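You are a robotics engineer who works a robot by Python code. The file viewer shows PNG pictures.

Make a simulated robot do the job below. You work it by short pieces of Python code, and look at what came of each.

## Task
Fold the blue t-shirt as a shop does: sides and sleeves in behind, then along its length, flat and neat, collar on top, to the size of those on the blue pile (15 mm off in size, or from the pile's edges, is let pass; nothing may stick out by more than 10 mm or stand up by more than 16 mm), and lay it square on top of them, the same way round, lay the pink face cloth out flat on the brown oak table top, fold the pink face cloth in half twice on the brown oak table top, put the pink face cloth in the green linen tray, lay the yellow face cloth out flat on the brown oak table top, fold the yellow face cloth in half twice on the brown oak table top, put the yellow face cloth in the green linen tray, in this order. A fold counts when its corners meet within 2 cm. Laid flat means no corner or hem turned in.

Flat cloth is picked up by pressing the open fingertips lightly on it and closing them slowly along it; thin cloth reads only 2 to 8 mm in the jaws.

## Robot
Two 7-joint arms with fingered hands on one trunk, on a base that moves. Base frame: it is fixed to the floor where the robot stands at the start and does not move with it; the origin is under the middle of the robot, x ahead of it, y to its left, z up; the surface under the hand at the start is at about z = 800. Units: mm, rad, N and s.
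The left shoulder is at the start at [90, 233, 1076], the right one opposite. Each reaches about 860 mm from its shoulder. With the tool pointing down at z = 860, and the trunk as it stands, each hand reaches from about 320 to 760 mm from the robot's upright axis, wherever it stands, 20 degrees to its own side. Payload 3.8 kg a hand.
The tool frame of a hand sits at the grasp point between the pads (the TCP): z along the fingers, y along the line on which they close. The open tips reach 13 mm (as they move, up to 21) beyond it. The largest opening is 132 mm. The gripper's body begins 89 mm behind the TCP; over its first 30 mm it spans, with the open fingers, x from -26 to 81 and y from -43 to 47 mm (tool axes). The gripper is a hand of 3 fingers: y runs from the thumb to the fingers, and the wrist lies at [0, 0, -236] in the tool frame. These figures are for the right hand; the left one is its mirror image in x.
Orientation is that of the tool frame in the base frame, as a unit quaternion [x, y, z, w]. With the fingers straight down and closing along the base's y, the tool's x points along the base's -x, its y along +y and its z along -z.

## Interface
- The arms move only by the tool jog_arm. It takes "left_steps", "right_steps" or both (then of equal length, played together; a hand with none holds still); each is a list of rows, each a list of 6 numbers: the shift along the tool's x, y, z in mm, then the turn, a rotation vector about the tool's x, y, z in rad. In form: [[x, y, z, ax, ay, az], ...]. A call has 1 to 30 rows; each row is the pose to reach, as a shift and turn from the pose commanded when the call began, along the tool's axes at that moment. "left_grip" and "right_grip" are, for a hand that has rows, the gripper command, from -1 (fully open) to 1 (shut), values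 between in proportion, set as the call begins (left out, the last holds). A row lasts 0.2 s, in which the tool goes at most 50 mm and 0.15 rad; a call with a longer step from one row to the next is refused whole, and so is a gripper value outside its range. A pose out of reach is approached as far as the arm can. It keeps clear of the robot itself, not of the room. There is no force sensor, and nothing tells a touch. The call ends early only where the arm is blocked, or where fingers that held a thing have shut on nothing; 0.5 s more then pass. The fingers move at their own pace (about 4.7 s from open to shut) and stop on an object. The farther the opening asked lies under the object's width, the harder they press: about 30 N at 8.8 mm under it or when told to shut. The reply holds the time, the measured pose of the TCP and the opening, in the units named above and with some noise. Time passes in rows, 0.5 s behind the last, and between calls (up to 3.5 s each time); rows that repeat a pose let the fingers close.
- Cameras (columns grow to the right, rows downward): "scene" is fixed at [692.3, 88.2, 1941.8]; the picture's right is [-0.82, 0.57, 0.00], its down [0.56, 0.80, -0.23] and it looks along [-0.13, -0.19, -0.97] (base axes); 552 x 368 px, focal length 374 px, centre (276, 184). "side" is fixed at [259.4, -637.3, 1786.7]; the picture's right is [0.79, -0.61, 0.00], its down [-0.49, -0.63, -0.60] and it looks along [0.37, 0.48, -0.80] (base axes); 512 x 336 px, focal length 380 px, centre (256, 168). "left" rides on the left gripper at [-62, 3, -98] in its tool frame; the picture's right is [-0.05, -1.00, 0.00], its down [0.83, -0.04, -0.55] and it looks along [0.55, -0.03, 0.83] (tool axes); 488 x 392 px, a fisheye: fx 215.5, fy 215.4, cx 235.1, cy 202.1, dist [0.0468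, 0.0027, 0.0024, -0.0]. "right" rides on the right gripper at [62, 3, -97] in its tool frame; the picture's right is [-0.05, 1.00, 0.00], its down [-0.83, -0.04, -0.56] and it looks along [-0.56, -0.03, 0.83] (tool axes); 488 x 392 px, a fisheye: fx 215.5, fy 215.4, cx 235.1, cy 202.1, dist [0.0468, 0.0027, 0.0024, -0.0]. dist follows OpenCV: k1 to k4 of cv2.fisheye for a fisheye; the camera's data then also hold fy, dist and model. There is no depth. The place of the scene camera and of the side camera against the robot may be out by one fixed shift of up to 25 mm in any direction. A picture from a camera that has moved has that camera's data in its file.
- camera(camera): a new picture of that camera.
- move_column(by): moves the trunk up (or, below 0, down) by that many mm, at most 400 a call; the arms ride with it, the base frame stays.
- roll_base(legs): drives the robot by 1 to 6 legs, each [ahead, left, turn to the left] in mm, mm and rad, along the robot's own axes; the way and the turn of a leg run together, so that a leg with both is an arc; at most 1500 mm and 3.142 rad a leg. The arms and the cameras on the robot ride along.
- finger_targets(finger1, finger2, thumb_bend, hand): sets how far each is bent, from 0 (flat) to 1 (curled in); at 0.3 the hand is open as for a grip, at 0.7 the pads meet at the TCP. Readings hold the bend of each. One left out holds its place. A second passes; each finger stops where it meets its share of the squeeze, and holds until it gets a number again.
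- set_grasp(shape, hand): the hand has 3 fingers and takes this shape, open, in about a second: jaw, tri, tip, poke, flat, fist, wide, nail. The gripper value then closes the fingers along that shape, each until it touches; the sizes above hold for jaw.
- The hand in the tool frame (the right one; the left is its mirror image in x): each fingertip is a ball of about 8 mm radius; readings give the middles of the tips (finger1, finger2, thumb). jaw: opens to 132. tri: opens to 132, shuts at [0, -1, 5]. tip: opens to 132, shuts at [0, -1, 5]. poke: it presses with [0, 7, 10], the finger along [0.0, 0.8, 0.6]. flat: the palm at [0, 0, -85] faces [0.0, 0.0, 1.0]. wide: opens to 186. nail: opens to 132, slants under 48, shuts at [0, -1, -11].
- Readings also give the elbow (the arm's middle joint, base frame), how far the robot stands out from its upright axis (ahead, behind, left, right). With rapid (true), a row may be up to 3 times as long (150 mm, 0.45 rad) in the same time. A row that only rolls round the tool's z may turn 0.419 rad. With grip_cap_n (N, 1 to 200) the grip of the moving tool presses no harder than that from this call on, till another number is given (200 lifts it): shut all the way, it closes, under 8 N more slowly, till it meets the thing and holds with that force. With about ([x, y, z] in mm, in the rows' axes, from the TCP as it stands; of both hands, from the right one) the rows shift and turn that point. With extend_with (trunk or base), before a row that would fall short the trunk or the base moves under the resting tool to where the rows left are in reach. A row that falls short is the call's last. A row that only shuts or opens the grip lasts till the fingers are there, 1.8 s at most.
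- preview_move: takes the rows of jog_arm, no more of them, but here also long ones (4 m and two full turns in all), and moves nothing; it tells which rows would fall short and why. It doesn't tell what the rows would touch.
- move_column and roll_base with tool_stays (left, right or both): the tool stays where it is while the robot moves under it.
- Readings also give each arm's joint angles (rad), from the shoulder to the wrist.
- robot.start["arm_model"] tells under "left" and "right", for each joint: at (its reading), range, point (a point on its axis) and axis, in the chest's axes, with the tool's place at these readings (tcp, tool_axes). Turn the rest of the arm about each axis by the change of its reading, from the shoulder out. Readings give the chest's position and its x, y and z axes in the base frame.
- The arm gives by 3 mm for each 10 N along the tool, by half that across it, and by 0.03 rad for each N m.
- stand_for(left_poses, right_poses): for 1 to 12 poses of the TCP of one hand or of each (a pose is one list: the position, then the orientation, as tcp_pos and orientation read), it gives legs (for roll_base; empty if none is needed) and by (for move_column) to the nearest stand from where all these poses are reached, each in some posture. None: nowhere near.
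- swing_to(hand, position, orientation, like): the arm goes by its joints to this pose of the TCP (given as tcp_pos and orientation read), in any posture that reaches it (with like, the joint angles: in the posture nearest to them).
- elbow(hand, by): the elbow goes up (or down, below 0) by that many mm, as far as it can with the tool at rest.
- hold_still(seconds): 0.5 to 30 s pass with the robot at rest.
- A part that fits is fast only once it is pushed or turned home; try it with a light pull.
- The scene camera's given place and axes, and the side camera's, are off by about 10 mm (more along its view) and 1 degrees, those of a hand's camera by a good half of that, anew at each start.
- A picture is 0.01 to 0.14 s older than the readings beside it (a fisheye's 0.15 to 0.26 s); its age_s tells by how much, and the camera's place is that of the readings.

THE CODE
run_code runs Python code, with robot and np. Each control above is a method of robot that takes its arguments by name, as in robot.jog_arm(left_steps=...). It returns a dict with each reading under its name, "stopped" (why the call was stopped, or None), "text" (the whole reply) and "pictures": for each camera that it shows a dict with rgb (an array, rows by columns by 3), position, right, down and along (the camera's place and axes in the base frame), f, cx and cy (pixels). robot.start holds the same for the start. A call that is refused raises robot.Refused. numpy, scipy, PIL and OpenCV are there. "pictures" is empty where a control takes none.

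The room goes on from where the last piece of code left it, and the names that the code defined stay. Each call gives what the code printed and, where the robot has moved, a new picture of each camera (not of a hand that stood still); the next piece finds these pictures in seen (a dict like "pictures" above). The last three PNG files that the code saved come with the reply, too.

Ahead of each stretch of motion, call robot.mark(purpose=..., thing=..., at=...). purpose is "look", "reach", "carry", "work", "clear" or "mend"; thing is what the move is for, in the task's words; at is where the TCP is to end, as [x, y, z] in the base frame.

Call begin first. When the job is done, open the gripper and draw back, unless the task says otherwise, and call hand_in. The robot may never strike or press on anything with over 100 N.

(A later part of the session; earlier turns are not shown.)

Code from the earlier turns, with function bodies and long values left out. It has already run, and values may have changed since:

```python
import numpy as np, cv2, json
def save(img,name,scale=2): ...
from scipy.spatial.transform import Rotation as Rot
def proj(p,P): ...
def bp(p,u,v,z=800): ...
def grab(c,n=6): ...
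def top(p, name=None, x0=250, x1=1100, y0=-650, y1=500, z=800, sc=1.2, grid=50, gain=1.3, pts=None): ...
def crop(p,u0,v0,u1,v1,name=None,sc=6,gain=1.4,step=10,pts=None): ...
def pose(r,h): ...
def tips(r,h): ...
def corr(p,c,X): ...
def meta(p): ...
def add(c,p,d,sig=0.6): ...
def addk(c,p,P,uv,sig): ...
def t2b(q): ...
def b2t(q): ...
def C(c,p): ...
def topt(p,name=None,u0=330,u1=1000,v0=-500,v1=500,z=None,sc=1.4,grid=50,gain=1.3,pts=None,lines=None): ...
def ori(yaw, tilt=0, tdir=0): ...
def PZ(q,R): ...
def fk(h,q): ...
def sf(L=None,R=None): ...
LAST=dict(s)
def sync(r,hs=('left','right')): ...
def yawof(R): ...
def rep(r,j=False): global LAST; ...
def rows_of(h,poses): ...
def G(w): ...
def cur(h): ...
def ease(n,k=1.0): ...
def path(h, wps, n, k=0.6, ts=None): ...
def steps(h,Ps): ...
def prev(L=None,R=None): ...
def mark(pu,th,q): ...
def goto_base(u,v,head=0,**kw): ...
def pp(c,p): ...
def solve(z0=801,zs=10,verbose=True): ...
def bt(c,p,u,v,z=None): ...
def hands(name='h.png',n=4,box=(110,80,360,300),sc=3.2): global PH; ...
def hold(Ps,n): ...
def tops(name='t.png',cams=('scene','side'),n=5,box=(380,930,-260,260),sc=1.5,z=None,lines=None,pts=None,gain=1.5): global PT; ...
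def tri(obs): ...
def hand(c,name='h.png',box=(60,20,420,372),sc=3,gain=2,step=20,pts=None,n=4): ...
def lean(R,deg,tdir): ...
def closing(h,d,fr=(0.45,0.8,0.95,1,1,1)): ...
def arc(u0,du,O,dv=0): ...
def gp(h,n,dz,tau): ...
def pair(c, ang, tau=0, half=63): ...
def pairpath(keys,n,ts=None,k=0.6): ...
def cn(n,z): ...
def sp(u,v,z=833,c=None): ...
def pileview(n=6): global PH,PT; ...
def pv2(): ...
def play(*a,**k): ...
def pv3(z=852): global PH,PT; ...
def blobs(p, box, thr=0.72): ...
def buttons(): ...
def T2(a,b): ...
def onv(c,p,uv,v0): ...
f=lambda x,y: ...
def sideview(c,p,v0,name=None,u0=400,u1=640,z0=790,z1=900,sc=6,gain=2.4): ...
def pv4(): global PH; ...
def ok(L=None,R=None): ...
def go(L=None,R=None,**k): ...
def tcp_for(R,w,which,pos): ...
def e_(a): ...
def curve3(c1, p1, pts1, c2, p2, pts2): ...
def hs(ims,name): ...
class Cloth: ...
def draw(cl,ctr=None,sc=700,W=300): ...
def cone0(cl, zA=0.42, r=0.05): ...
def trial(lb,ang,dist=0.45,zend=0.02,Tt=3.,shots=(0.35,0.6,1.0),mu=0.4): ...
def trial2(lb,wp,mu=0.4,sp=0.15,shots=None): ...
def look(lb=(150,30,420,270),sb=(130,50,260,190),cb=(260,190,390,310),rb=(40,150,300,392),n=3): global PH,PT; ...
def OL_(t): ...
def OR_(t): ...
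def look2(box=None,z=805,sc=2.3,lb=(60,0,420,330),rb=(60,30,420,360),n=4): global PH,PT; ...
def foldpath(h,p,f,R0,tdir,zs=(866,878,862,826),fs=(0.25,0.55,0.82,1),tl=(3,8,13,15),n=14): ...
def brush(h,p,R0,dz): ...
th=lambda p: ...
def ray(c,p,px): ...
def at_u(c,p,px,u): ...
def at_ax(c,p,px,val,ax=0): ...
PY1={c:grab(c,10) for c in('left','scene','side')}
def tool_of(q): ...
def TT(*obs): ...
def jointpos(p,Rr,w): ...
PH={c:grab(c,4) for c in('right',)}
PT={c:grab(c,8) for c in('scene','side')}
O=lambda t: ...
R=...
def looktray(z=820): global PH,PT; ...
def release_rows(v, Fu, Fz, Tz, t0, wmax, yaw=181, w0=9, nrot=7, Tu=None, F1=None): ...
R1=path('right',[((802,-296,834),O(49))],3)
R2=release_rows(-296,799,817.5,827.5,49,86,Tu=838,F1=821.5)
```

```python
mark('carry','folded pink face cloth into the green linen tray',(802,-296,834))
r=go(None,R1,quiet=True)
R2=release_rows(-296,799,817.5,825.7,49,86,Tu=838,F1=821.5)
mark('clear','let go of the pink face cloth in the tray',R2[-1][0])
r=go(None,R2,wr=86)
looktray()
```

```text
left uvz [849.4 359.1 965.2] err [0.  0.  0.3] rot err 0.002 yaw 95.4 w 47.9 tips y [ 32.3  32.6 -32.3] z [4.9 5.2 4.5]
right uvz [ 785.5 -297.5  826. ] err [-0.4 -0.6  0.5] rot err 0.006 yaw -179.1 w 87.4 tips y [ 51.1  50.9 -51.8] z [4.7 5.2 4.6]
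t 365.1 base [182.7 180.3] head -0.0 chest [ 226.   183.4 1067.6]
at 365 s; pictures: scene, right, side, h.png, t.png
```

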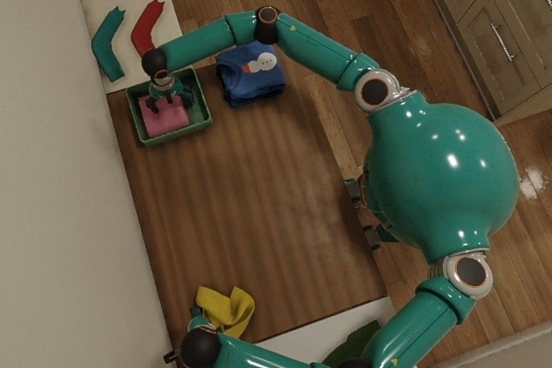

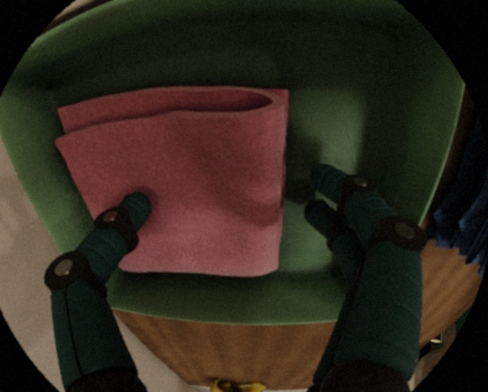

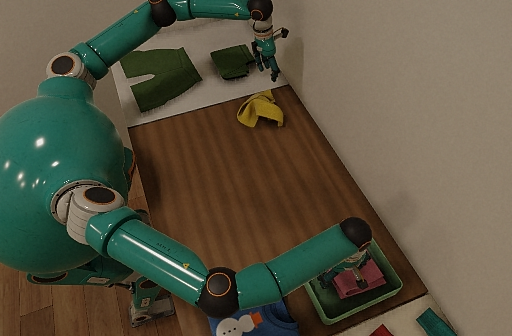

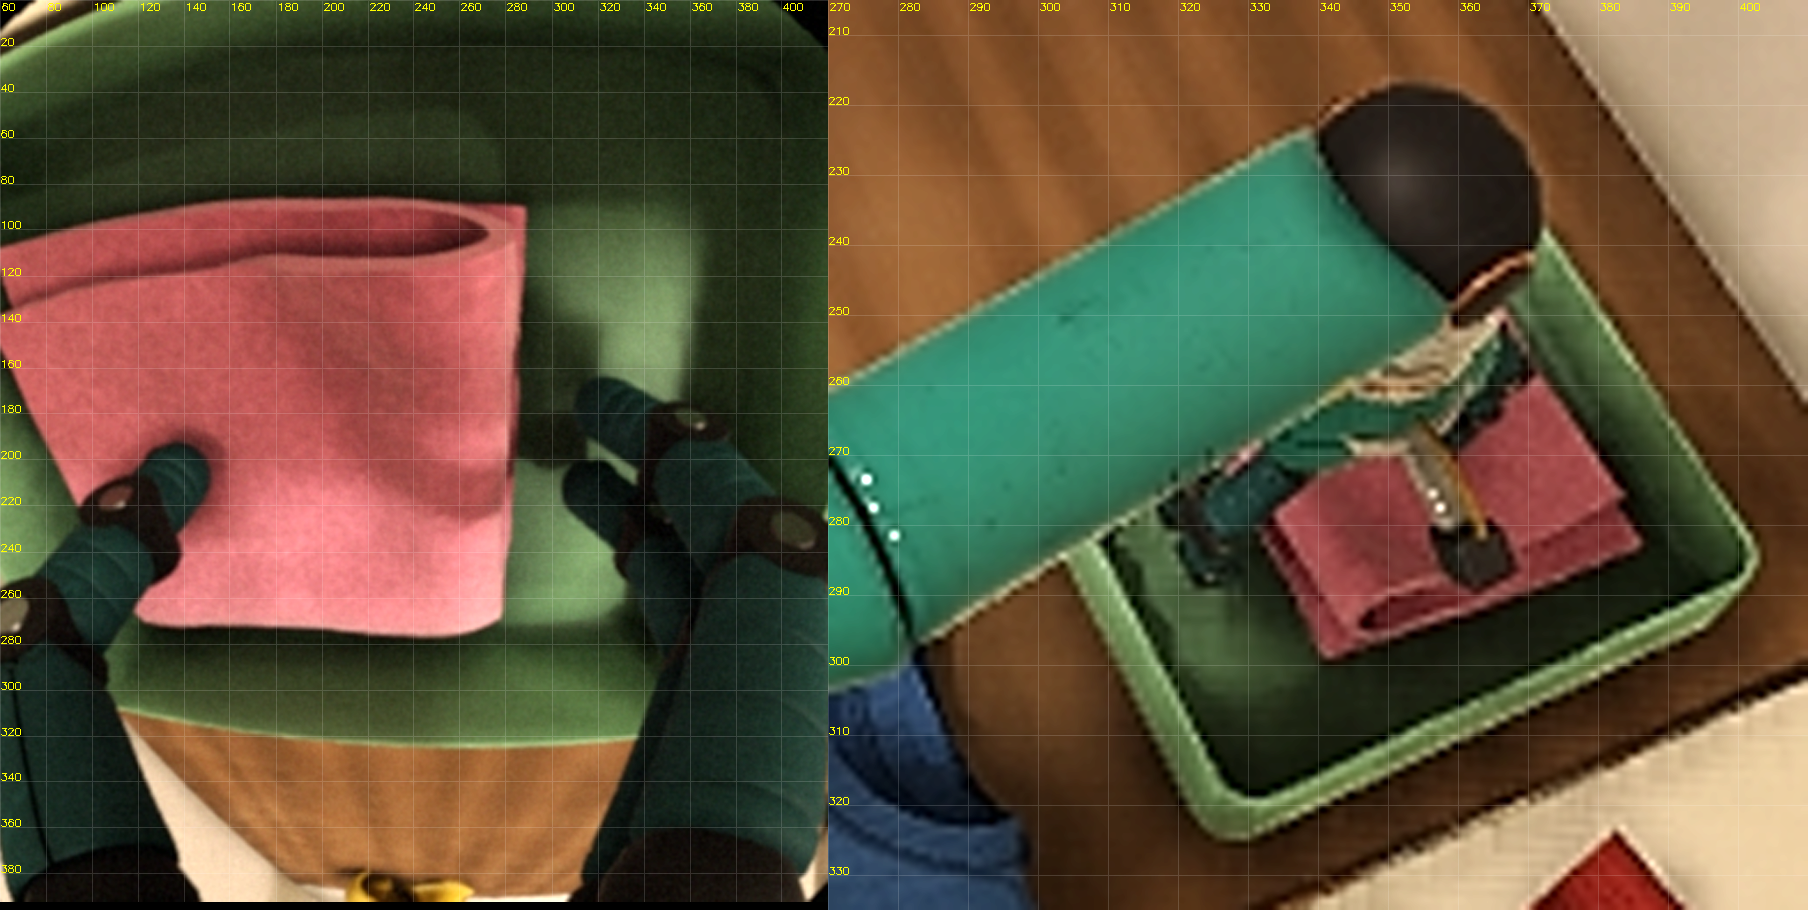

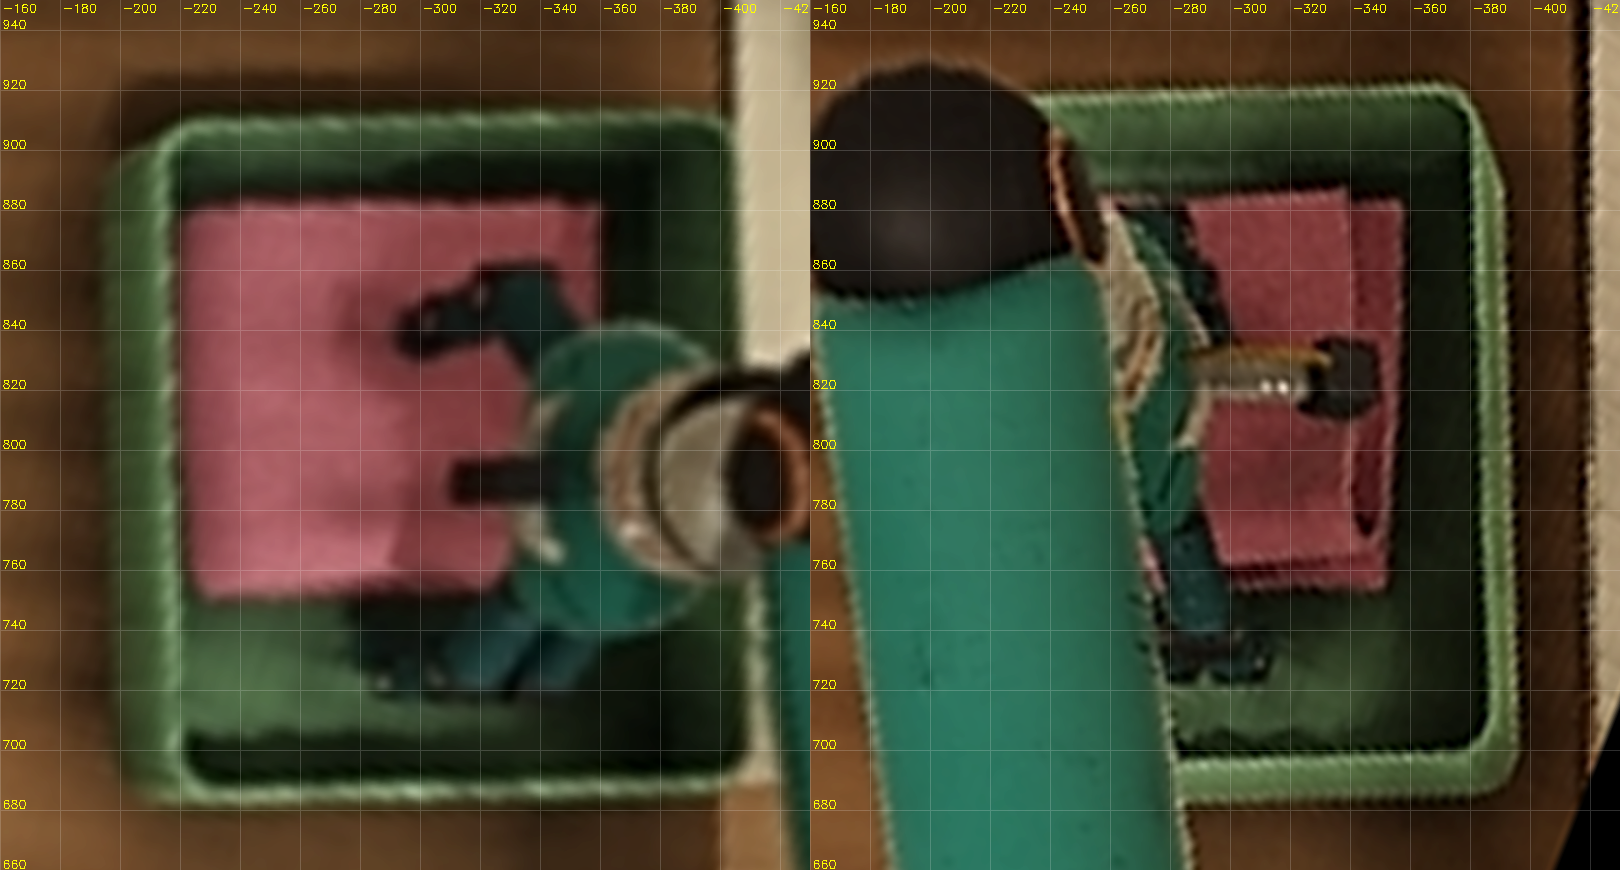

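```python
PT={c:grab(c,12) for c in('scene','side')}; PH={c:grab(c,8) for c in('left','right')}
hs([crop(PH['left'],150,85,335,245,None,sc=5.6,gain=1.5,step=10),crop(PT['scene'],190,278,262,362,None,sc=10.5,gain=1.4,step=5)],'h.png')
crop(PT['side'],230,84,292,134,'t.png',sc=18,gain=1.4,step=5);
```

```text
at 365 s; pictures: h.png, t.png
```

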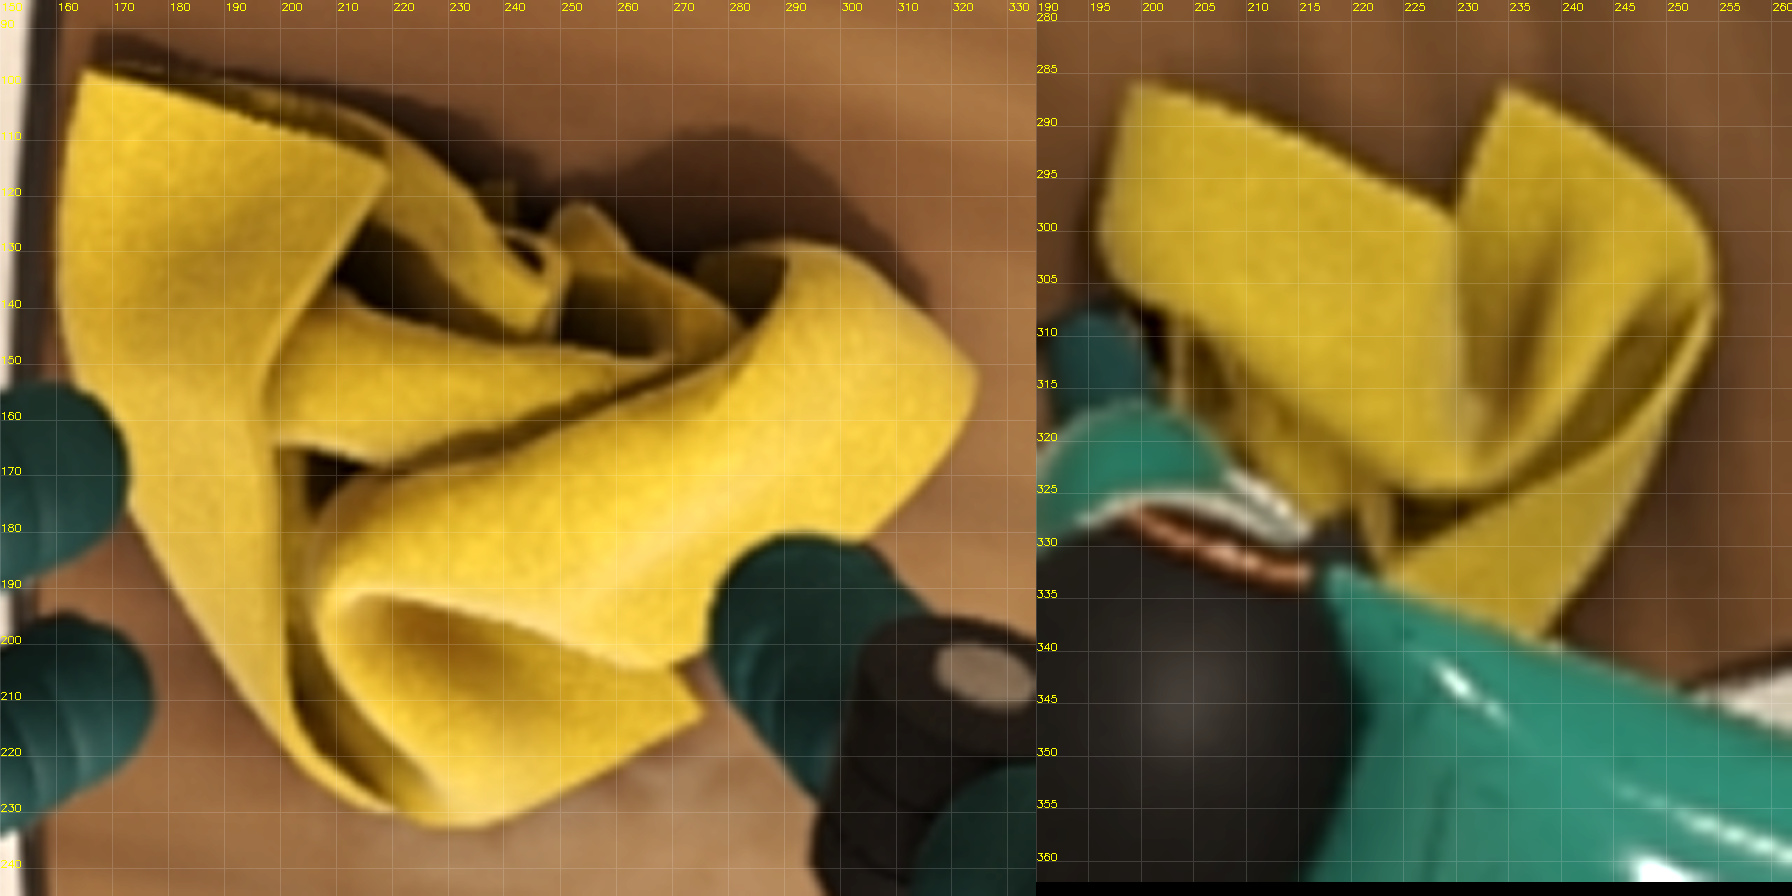

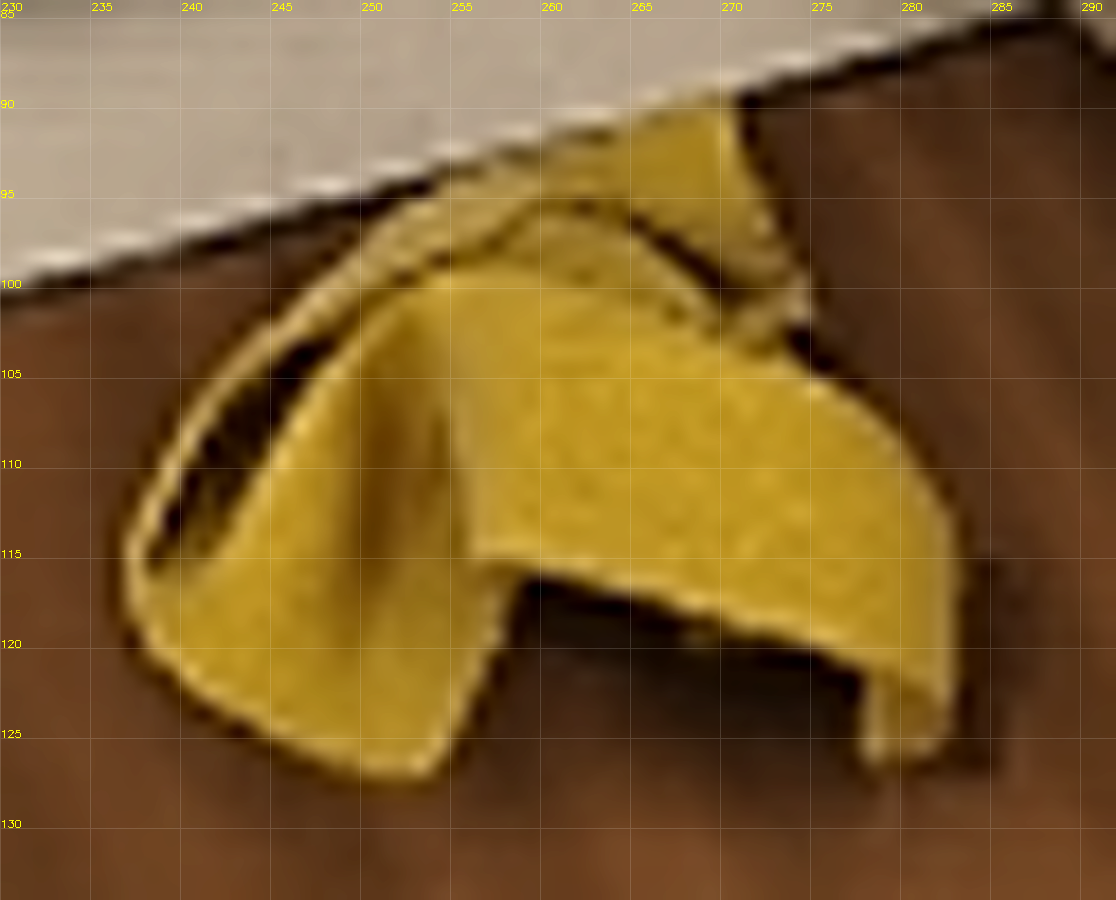

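```python
S0=robot.start['pictures']['scene']
def sc_px(u,v,z=812): return proj(C('scene',PT['scene']),t2b([u,v,z]))
def sd_px(u,v,z=812): return proj(C('side',PT['side']),t2b([u,v,z]))
S_=TT(('left',(219.5,115.5)),('scene',sc_px(880,374)),('side',(273,101.5))); print('S',S_,TT(('left',(219.5,115.5)),('side',(273,101.5))))
P_=TT(('left',(275.5,212.5)),('scene',(234.6,286)),('side',(253.8,127.3))); print('P',P_)
print('apex',TT(('left',(164.5,97.5)),('scene',sc_px(892,435)),('side',(270.5,89.3))))
print('arch end',TT(('left',(324.5,152)),('scene',(199,285.7))))
print('arch knee',TT(('left',(266,204)),('scene',(230,299)),('side',(256.5,115))))
hemL=[(275.5,212.5),(255,223),(237,232),(222,231),(210,226),(202,214),(199.5,195),(199,175),(197,157),(201,143),(210,129),(219.5,115.5)]
hemS=[(253.8,127.3),(249,127.3),(243,124),(239,120.5),(237.3,116),(239,110),(243,104.5),(248,101.5),(253,99),(257,97.5),(260,95.3),(264,95.5),(268,98),(271,100.5),(273,101.5)]
try:
    c3=curve3('left',PH['left'],hemL,'side',PT['side'],hemS); print(c3)
except Exception as e: print(e)
```

```text
S [877.  373.8 811.1] [875.4 373.7 810.4]
P [764.8 283.5 807.7]
apex [890.8 435.7 813. ]
arch end [858.5 249.3 826.5]
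arch knee [786.  309.1 835.3]
[[815.6 315.1 908.2   0. ]
 [800.3 328.4 902.2   0. ]
 [776.4 339.8 882.8   0. ]
 [761.7 353.7 862.    0. ]
 [743.7 368.3 826.8   0. ]
 [763.3 379.1 833.2   0. ]
 [790.  383.4 838.    0. ]
 [814.3 385.5 840.2   0. ]
 [834.  389.2 841.2   0. ]
 [847.7 387.3 834.    0.1]
 [861.7 380.7 821.    0. ]
 [876.9 372.8 810.2   1. ]]
at 365 s; pictures: none, as the robot has not moved
```

```python
pr,Rr=cur('right')
R=path('right',[(pr+[0,0,40],None),((835,-285,905),ori(184,4,0)),((858,-262,925),ori(186,2,0))],8,k=0.3)
L=path('left',[((862,385,895),ori(90,5,0))],8)
print(ok(L,R))
mark('clear','draw back from the pink face cloth in the tray',R[-1][0])
r=go(L,R,wr=38,wl=38)
PT={c:grab(c,12) for c in('scene','side')}; PH={c:grab(c,8) for c in('left','right')}
hs([crop(PH['left'],120,60,400,280,None,sc=4,gain=1.5,step=10),crop(PH['right'],170,40,400,250,None,sc=4,gain=2.4,step=10)],'h.png')
hs([topt(C(c,PT[c]),None,660,950,-430,-160,z=818,sc=3.0,grid=20,gain=1.5) for c in('scene','side')],'t.png')
```

```text
right hand would fall short: row 3, 4, 5, 6, 7, 8 (row 3: joint 7 at its end (1 is at the shoulder); short by 16.0 mm and 0.017 rad; another posture of the arm reaches the last pose; with extend_with the robot looks for a place from which the rows are in reach)
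left fingertips at the last pose, as now bent (base frame): [[955.0, 162.0, 891.0], [932.0, 168.0, 889.0], [926.0, 102.0, 891.0]]
right fingertips at the last pose, as now bent (base frame): [[701.0, -490.0, 919.0], [705.0, -467.0, 918.0], [804.0, -496.0, 923.0]]
False
right hand would fall short: row 3, 4, 5, 6, 7, 8 (row 3: joint 7 at its end (1 is at the shoulder); short by 16.0 mm and 0.017 rad; another posture of the arm reaches the last pose; with extend_with the robot looks for a place from which the rows are in reach)
left fingertips at the last pose, as now bent (base frame): [[955.0, 162.0, 891.0], [932.0, 168.0, 889.0], [926.0, 102.0, 891.0]]
right fingertips at the last pose, as now bent (base frame): [[701.0, -490.0, 919.0], [705.0, -467.0, 918.0], [804.0, -496.0, 923.0]]
Traceback (most recent call last):
  File "code182", line 6, in <module>
    r=go(L,R,wr=38,wl=38)
  File "code99", line 14, in go
    raise RuntimeError('out of reach')
RuntimeError: out of reach
at 365 s; pictures: scene, side
```

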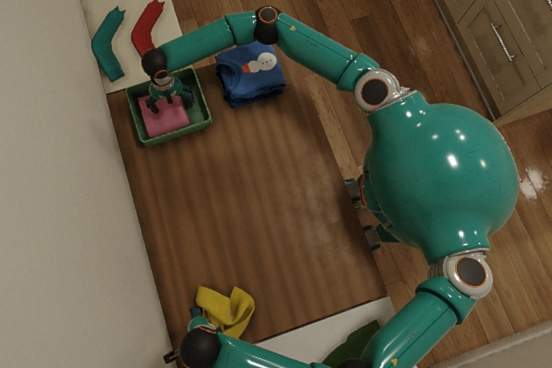

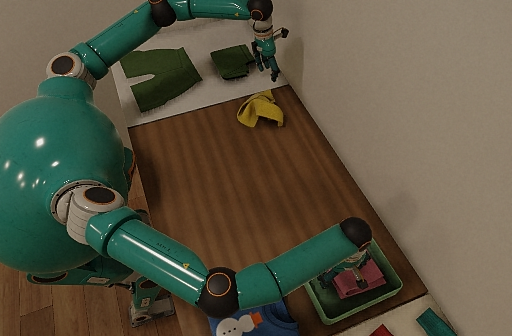

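```python
R=path('right',[(pr+[0,0,40],ori(176,6,0)),((828,-290,905),ori(170,6,0)),((848,-280,925),ori(166,5,0))],8,k=0.3)
mark('clear','draw back from the pink face cloth in the tray',R[-1][0])
r=go(L,R,wl=38)
PT={c:grab(c,12) for c in('scene','side')}; PH={c:grab(c,8) for c in('left','right')}
hs([crop(PH['left'],120,60,400,280,None,sc=4,gain=1.5,step=10),crop(PH['right'],170,40,400,250,None,sc=4,gain=2.4,step=10)],'h.png')
hs([topt(C(c,PT[c]),None,660,950,-430,-160,z=818,sc=3.0,grid=20,gain=1.5) for c in('scene','side')],'t.png')
```

```text
left uvz [862.  385.  894.8] err [ 0.  -0.  -0.2] rot err 0.005 yaw 89.9 w 37.4 tips y [ 26.9  27.2 -28. ] z [5.1 4.7 3.6]
right uvz [ 847.4 -280.8  925.6] err [-0.6 -0.8  0.6] rot err 0.004 yaw 165.9 w 87.4 tips y [ 51.1  50.9 -51.8] z [4.7 5.2 4.6]
t 367.2 base [182.7 180.3] head -0.0 chest [ 225.9  183.4 1067.6]
at 367 s; pictures: scene, right, left, side, t.png
```

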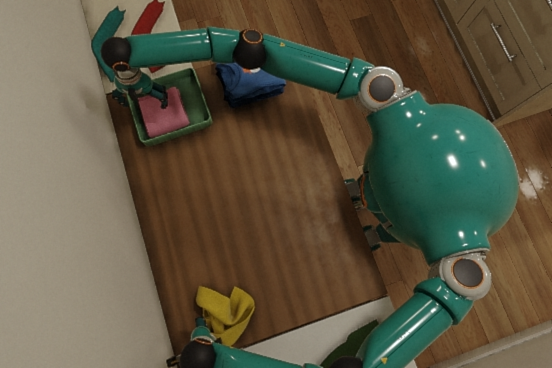

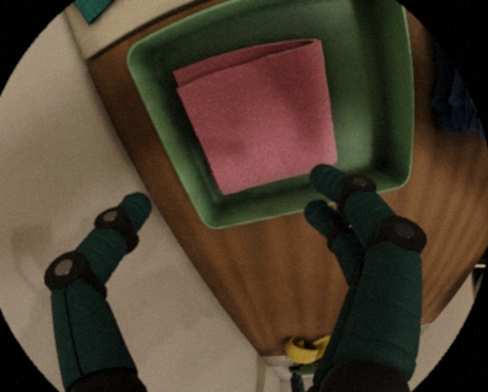

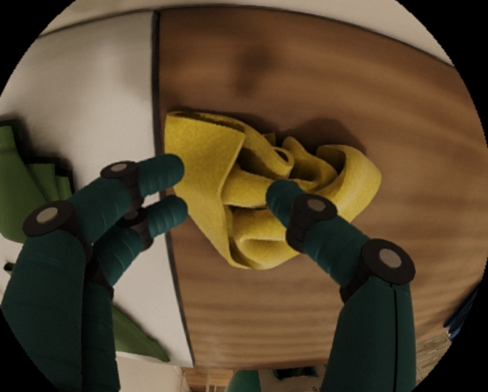

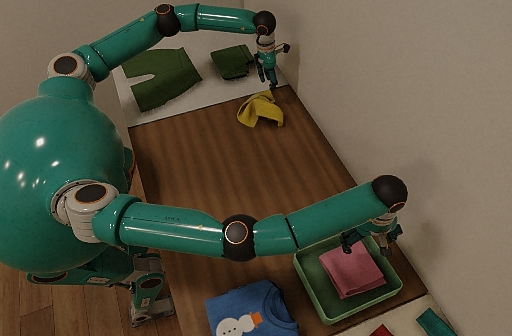

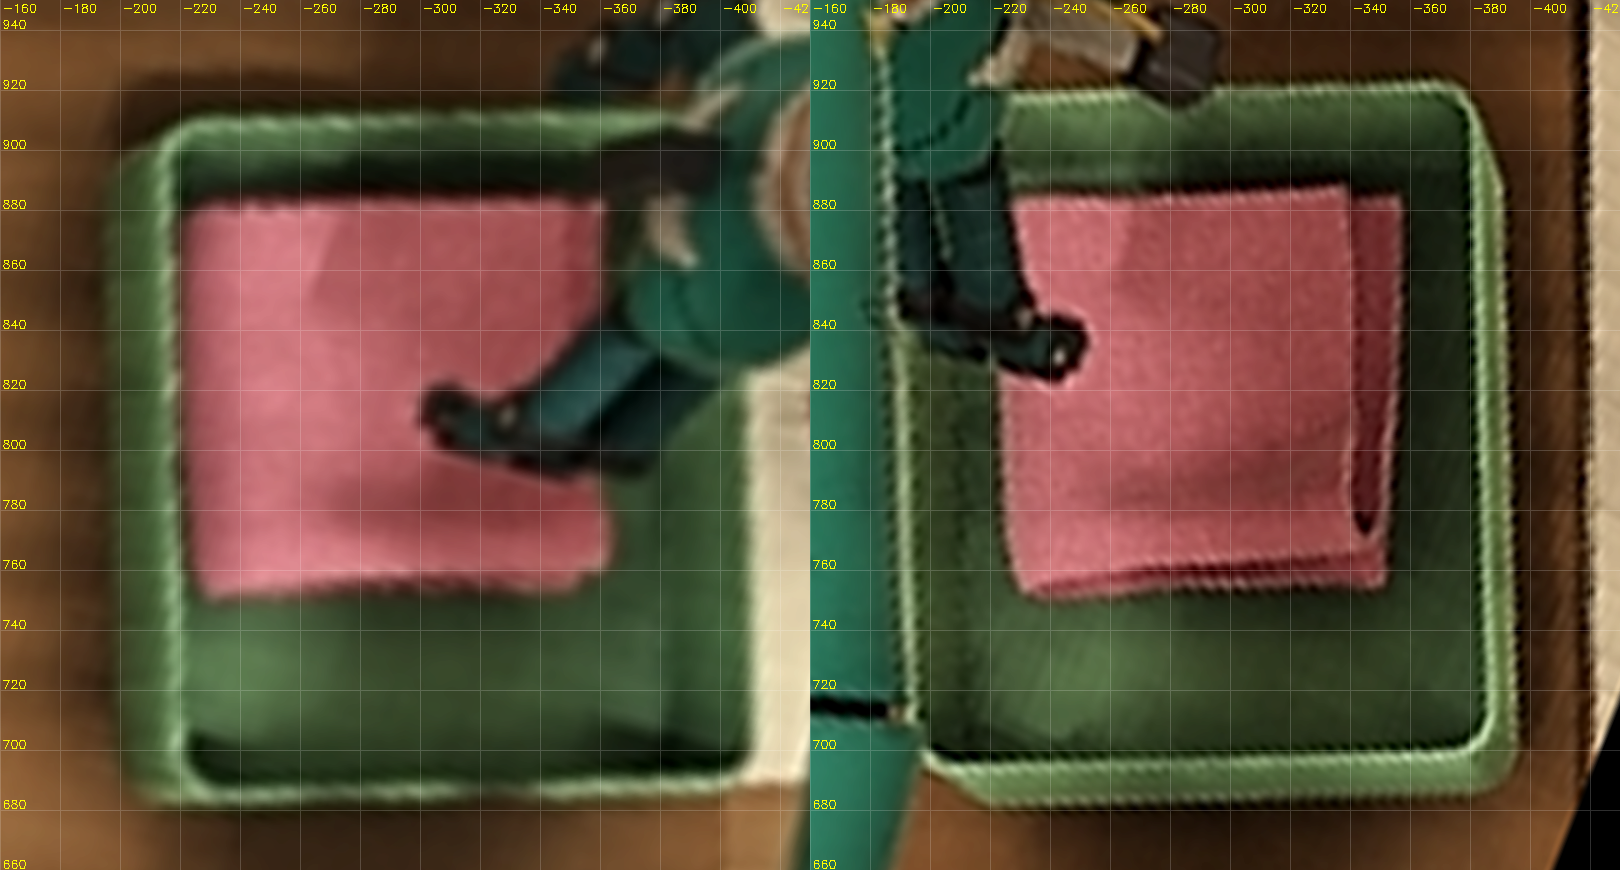

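```python
def cam_at(h,pos,Rk):
    p=PH[h]; P0_=np.array(LAST[h+'_tcp_pos']); R0_=Rot.from_quat(LAST[h+'_orientation']); M=Rk*R0_.inv()
    q=dict(p); q['position']=t2b(pos)+M.apply(np.array(p['position'])-P0_)
    for k_ in('right','down','along'): q[k_]=M.apply(p[k_])
    return q
q0=cam_at('right',(600.9,-150.5,904.5),ori(180.2))
print('before: lower tube',bt('right',q0,219,226,808).round(1),'upper',bt('right',q0,216,243,830).round(1),'A',bt('right',q0,116,222.5,816).round(1))
print('after pat: lower tube',bt('right',q0,214,221,808).round(1),'upper',bt('right',q0,209,239,830).round(1),'A',bt('right',q0,111.5,219.5,815).round(1))
hs([crop(PH['right'],160,25,345,125,None,sc=7,gain=2.4,step=10)],'t.png')
crop(PH['left'],155,95,345,225,'h.png',sc=8,gain=1.6,step=10);
```

```text
before: lower tube [619.7 -56.1 808. ] upper [622.4 -50.5 830. ] A [742.2 -72.3 816. ]
after pat: lower tube [624.6 -63.7 808. ] upper [629.3 -56.8 830. ] A [747.6 -76.2 815. ]
at 367 s; pictures: t.png, h.png
```

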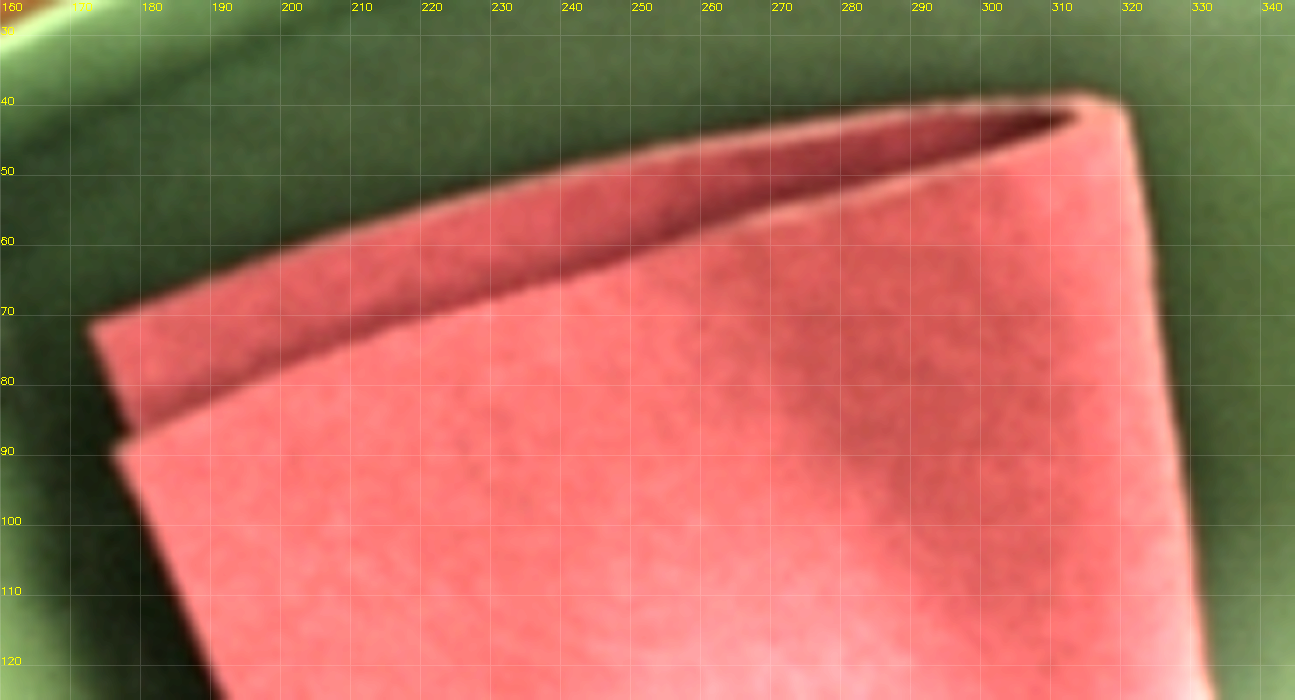

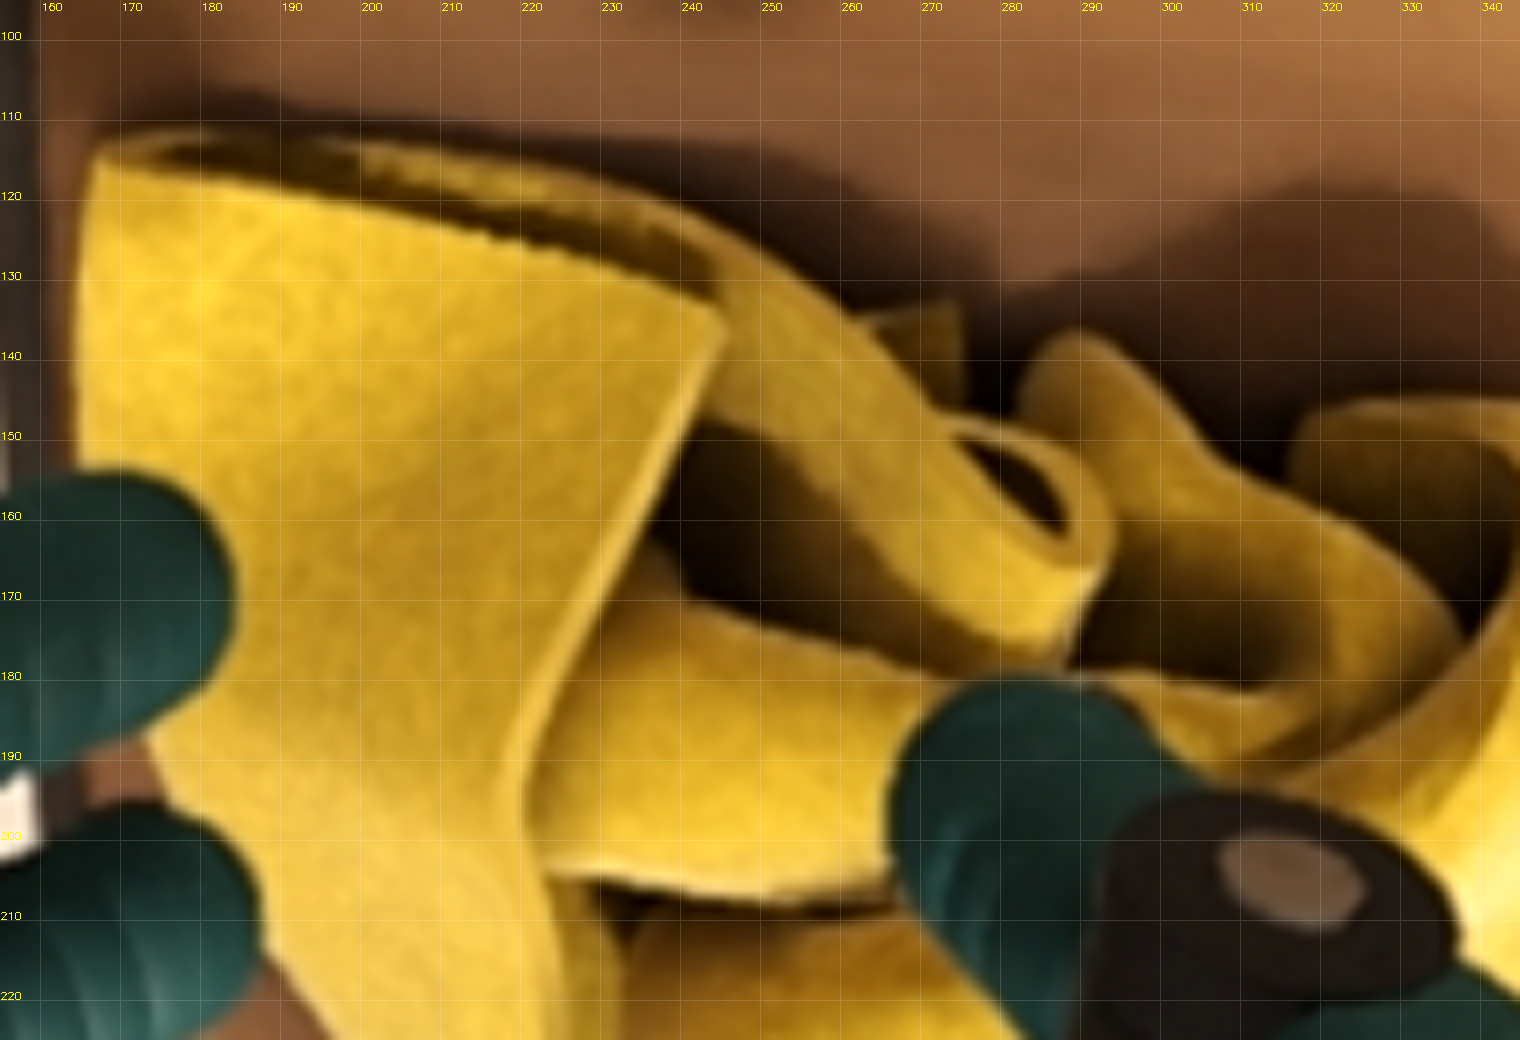

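```python
print('pink A,B',bt('right',PH['right'],172.5,71,817).round(1),bt('right',PH['right'],176,89.5,821).round(1))
def LL(a,b): return b2t(tri([('left',PY1['left'],a),('left',PH['left'],b)])).round(1)
print(b2t(PY1['left']['position']),b2t(PH['left']['position']))
for nm,a,b in (('S',(219.5,115.5),(246,135.5)),('apex',(164.5,97.5),(166.5,114)),('R corner',(242,117.5),(274.5,132.5)),('loop',(252,133),(294.5,161)),('loop bottom',(246,144),(286,176)),('hem/bridge',(197,158),(219.5,192))):
    print(nm,LL(a,b))
hem1=[(219.5,115.5),(215,122),(210,129.5),(205,137),(201,143.5),(198.5,151),(197,158)]
hem2=[(246,135.5),(241,148),(235,161),(229,172),(223,184),(220.5,192),(221,201),(224,210)]
print(curve3('left',PY1['left'],hem1,'left',PH['left'],hem2))
far1=[(200,101),(210,104),(218,109),(226,116),(233,123),(240,129)]
far2=[(180,111),(200,112),(220,115),(235,119),(245,123),(255,129),(263,136),(272,146),(282,158)]
print(curve3('left',PY1['left'],far1,'left',PH['left'],far2))
fh1=[(175,100.5),(185,104),(195,107),(205,110),(215,113)]
fh2=[(167,115),(185,118),(200,121),(215,124.5),(230,128.5),(243,133)]
for z in(810,815,820,825,830): print(z,bt('left',PH['left'],200,121,z).round(0),bt('left',PY1['left'],188,105,z).round(0),'bridge far edge',bt('left',PH['left'],250,173,z).round(0),bt('left',PY1['left'],222,141.5,z).round(0))
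```

```text
pink A,B [ 885.9 -361.5  817. ] [ 887.7 -344.2  821. ]
[ 896.3  367.3 1070.8] [914.7 387.2 997.5]
S [877.3 372.2 822. ]
apex [890.9 437.9 806.8]
R corner [877.5 347.1 801.3]
loop [865.5 337.2 840.2]
loop bottom [853.2 341.4 839. ]
hem/bridge [826.3 391.8 817.3]
[[877.3 372.2 822.    0. ]
 [870.6 375.5 831.2   0.1]
 [863.1 379.1 838.2   0. ]
 [855.3 383.  840.8   0.1]
 [848.7 386.1 843.2   0.1]
 [839.2 388.7 837.    0.1]
 [833.5 388.6 844.5   0. ]]
[[890.2 397.6 800.8   0. ]
 [888.  385.8 801.    0.1]
 [883.2 376.3 795.    1.5]
 [876.1 365.8 795.    3.7]
 [868.9 356.5 795.    3.7]
 [863.  347.1 795.    1.3]]
810 [885. 409. 810.] [885. 409. 810.] bridge far edge [843. 366. 810.] [847. 366. 810.]
815 [886. 408. 815.] [885. 408. 815.] bridge far edge [844. 366. 815.] [848. 366. 815.]
820 [887. 407. 820.] [885. 407. 820.] bridge far edge [846. 367. 820.] [849. 366. 820.]
825 [887. 407. 825.] [885. 406. 825.] bridge far edge [848. 367. 825.] [850. 366. 825.]
830 [888. 406. 830.] [885. 405. 830.] bridge far edge [850. 368. 830.] [851. 366. 830.]
at 367 s; pictures: none, as the robot has not moved
```

```python
RS=ori(67,30,67)
thS=lambda p:tcp_for(RS,38,'thumb',p)
L=path('left',[(thS((856,358,852)),RS),(thS((859,363,826)),None),(thS((860,365,817.5)),None)],12,ts=(0,7,10,12))
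R=path('right',[((800,-120,950),ori(140,5,30)),((720,90,925),ori(108,6,80)),((700,170,895),ori(98,8,95))],16,k=0.45)
L=[cur('left')]*4+L
print(L[-1][0]); print(ok(L,R))
mark('reach','far corner of the yellow face cloth',L[-1][0])
r=go(L,R,wr=38)
PT={c:grab(c,8) for c in('scene','side')}; PH={c:grab(c,6) for c in('left','right')}
hs([crop(PH['left'],110,90,370,290,None,sc=4,gain=1.8,step=10),crop(PH['right'],220,60,440,280,None,sc=4,gain=2.2,step=10)],'h.png')
```

```text
[868.7 385.5 835. ]
True
left uvz [869.  384.7 836.1] err [ 0.3 -0.8  1.1] rot err 0.005 yaw 67.2 w 37.4 tips y [ 26.9  27.2 -28. ] z [5.1 4.7 3.6]
right uvz [700.5 169.9 894.5] err [ 0.5 -0.1 -0.5] rot err 0.006 yaw 98.1 w 37.0 tips y [ 27.3  28.2 -28.8] z [4.6 5.1 4.5]
t 370.8 base [182.7 180.3] head -0.0 chest [ 226.3  183.2 1066.5]
at 371 s; pictures: scene, right, left, side, h.png
```

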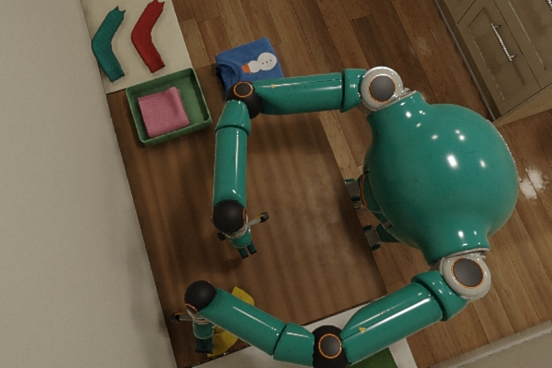

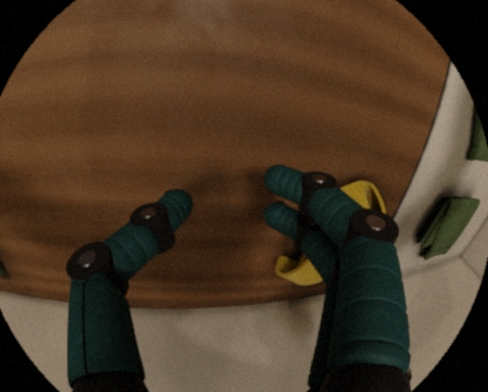

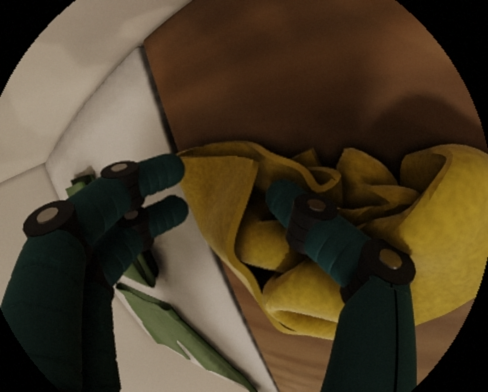

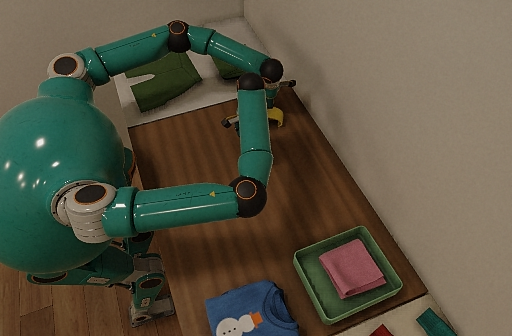

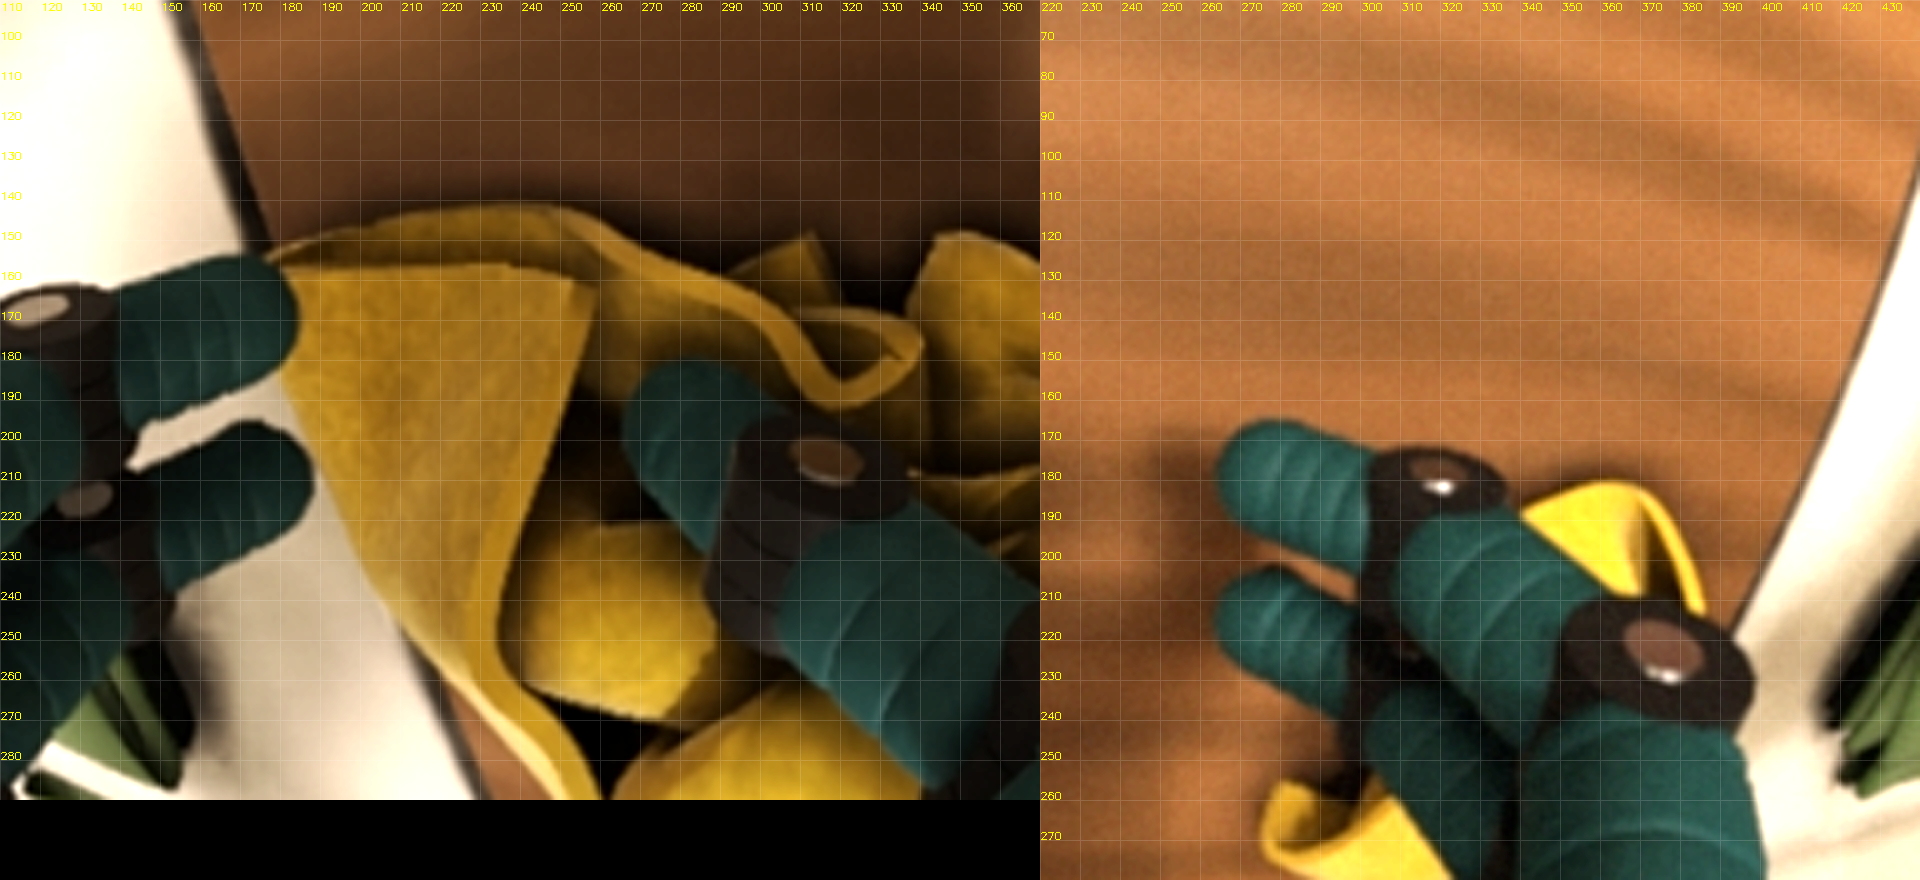

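```python
print(b2t(PH['left']['position']))
print('S top',LL((218,115),(253,160)),'S bottom',LL((219.5,116),(259,163)))
hem2=[(253,160),(250,172),(244,188),(238,205),(231,223),(227,238),(228,252),(234,265),(245,280)]
hem1=[(218,115),(213.5,122),(208.5,129.5),(203.5,137),(199.5,143.5),(197,151),(196,158)]
print(curve3('left',PY1['left'],hem1,'left',PH['left'],hem2))
print(curve3('left',PY1['left'],[(175,100.5),(185,104),(195,107),(205,110),(215,113.5)],'left',PH['left'],[(178,157),(200,156.5),(235,156),(253,160)]))
print(curve3('left',PY1['left'],[(190,99),(200,101),(210,104),(218,109)],'left',PH['left'],[(178,153),(200,146),(220,142),(245,141),(258,144),(270,151)]))
print('thumb',cur('left')[0]+b2t(RS.apply([0,-28,3.6])))
```

```text
[907.6 317.8 922.5]
S top [878.4 374.4 817.6] S bottom [876.8 372.6 816.2]
[[877.7 373.8 822.2   0.1]
 [870.1 377.3 827.    0. ]
 [862.2 381.2 832.    0.1]
 [854.6 384.9 837.2   0.1]
 [847.9 388.  840.    0.1]
 [840.  389.7 841.2   0.2]
 [832.3 390.2 840.5   0.1]]
[[888.4 423.5 814.5   0. ]
 [885.4 412.7 810.5   0.1]
 [883.  401.4 808.8   0. ]
 [880.8 389.8 808.    0.1]
 [878.4 377.9 812.8   0.2]]
[[891.4 408.2 807.5   0. ]
 [890.3 397.  805.5   0.1]
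 [888.1 385.5 803.8   0.2]
 [883.4 375.8 803.2   0.1]]
thumb [859.9 364.8 817.8]
at 371 s; pictures: none, as the robot has not moved
```

```python
L=path('left',[(thS((864,386,818.5)),None)],4)
mark('reach','far corner of the yellow face cloth',L[-1][0])
r=go(L,None,quiet=True)
P1={'left':grab('left',2)}
L=closing('left',(-4,-9,-3.5),fr=(.2,.45,.7,.9,1,1,1,1))
r=go(L,None,wl=0,grip_cap_n=12)
PH={c:grab(c,4) for c in('left','right')}
hs([crop(P1['left'],110,90,370,290,None,sc=3.6,gain=1.8,step=10),crop(PH['left'],110,90,370,290,None,sc=3.6,gain=1.8,step=10)],'h.png')
```

```text
left uvz [868.9 397.6 832.7] err [0.2 0.1 0.2] rot err 0.004 yaw 67.2 w 0.0 tips y [ 2.9  5.3 -7.3] z [6.2 7.3 6.4]
right uvz [700.5 169.7 895. ] err [ 0.5 -0.3 -0. ] rot err 0.006 yaw 98.1 w 37.0 tips y [ 27.3  28.2 -28.8] z [4.6 5.1 4.5]
t 374.0 base [182.7 180.3] head -0.0 chest [ 226.3  183.3 1066.6]
at 374 s; pictures: scene, left, side, h.png
```

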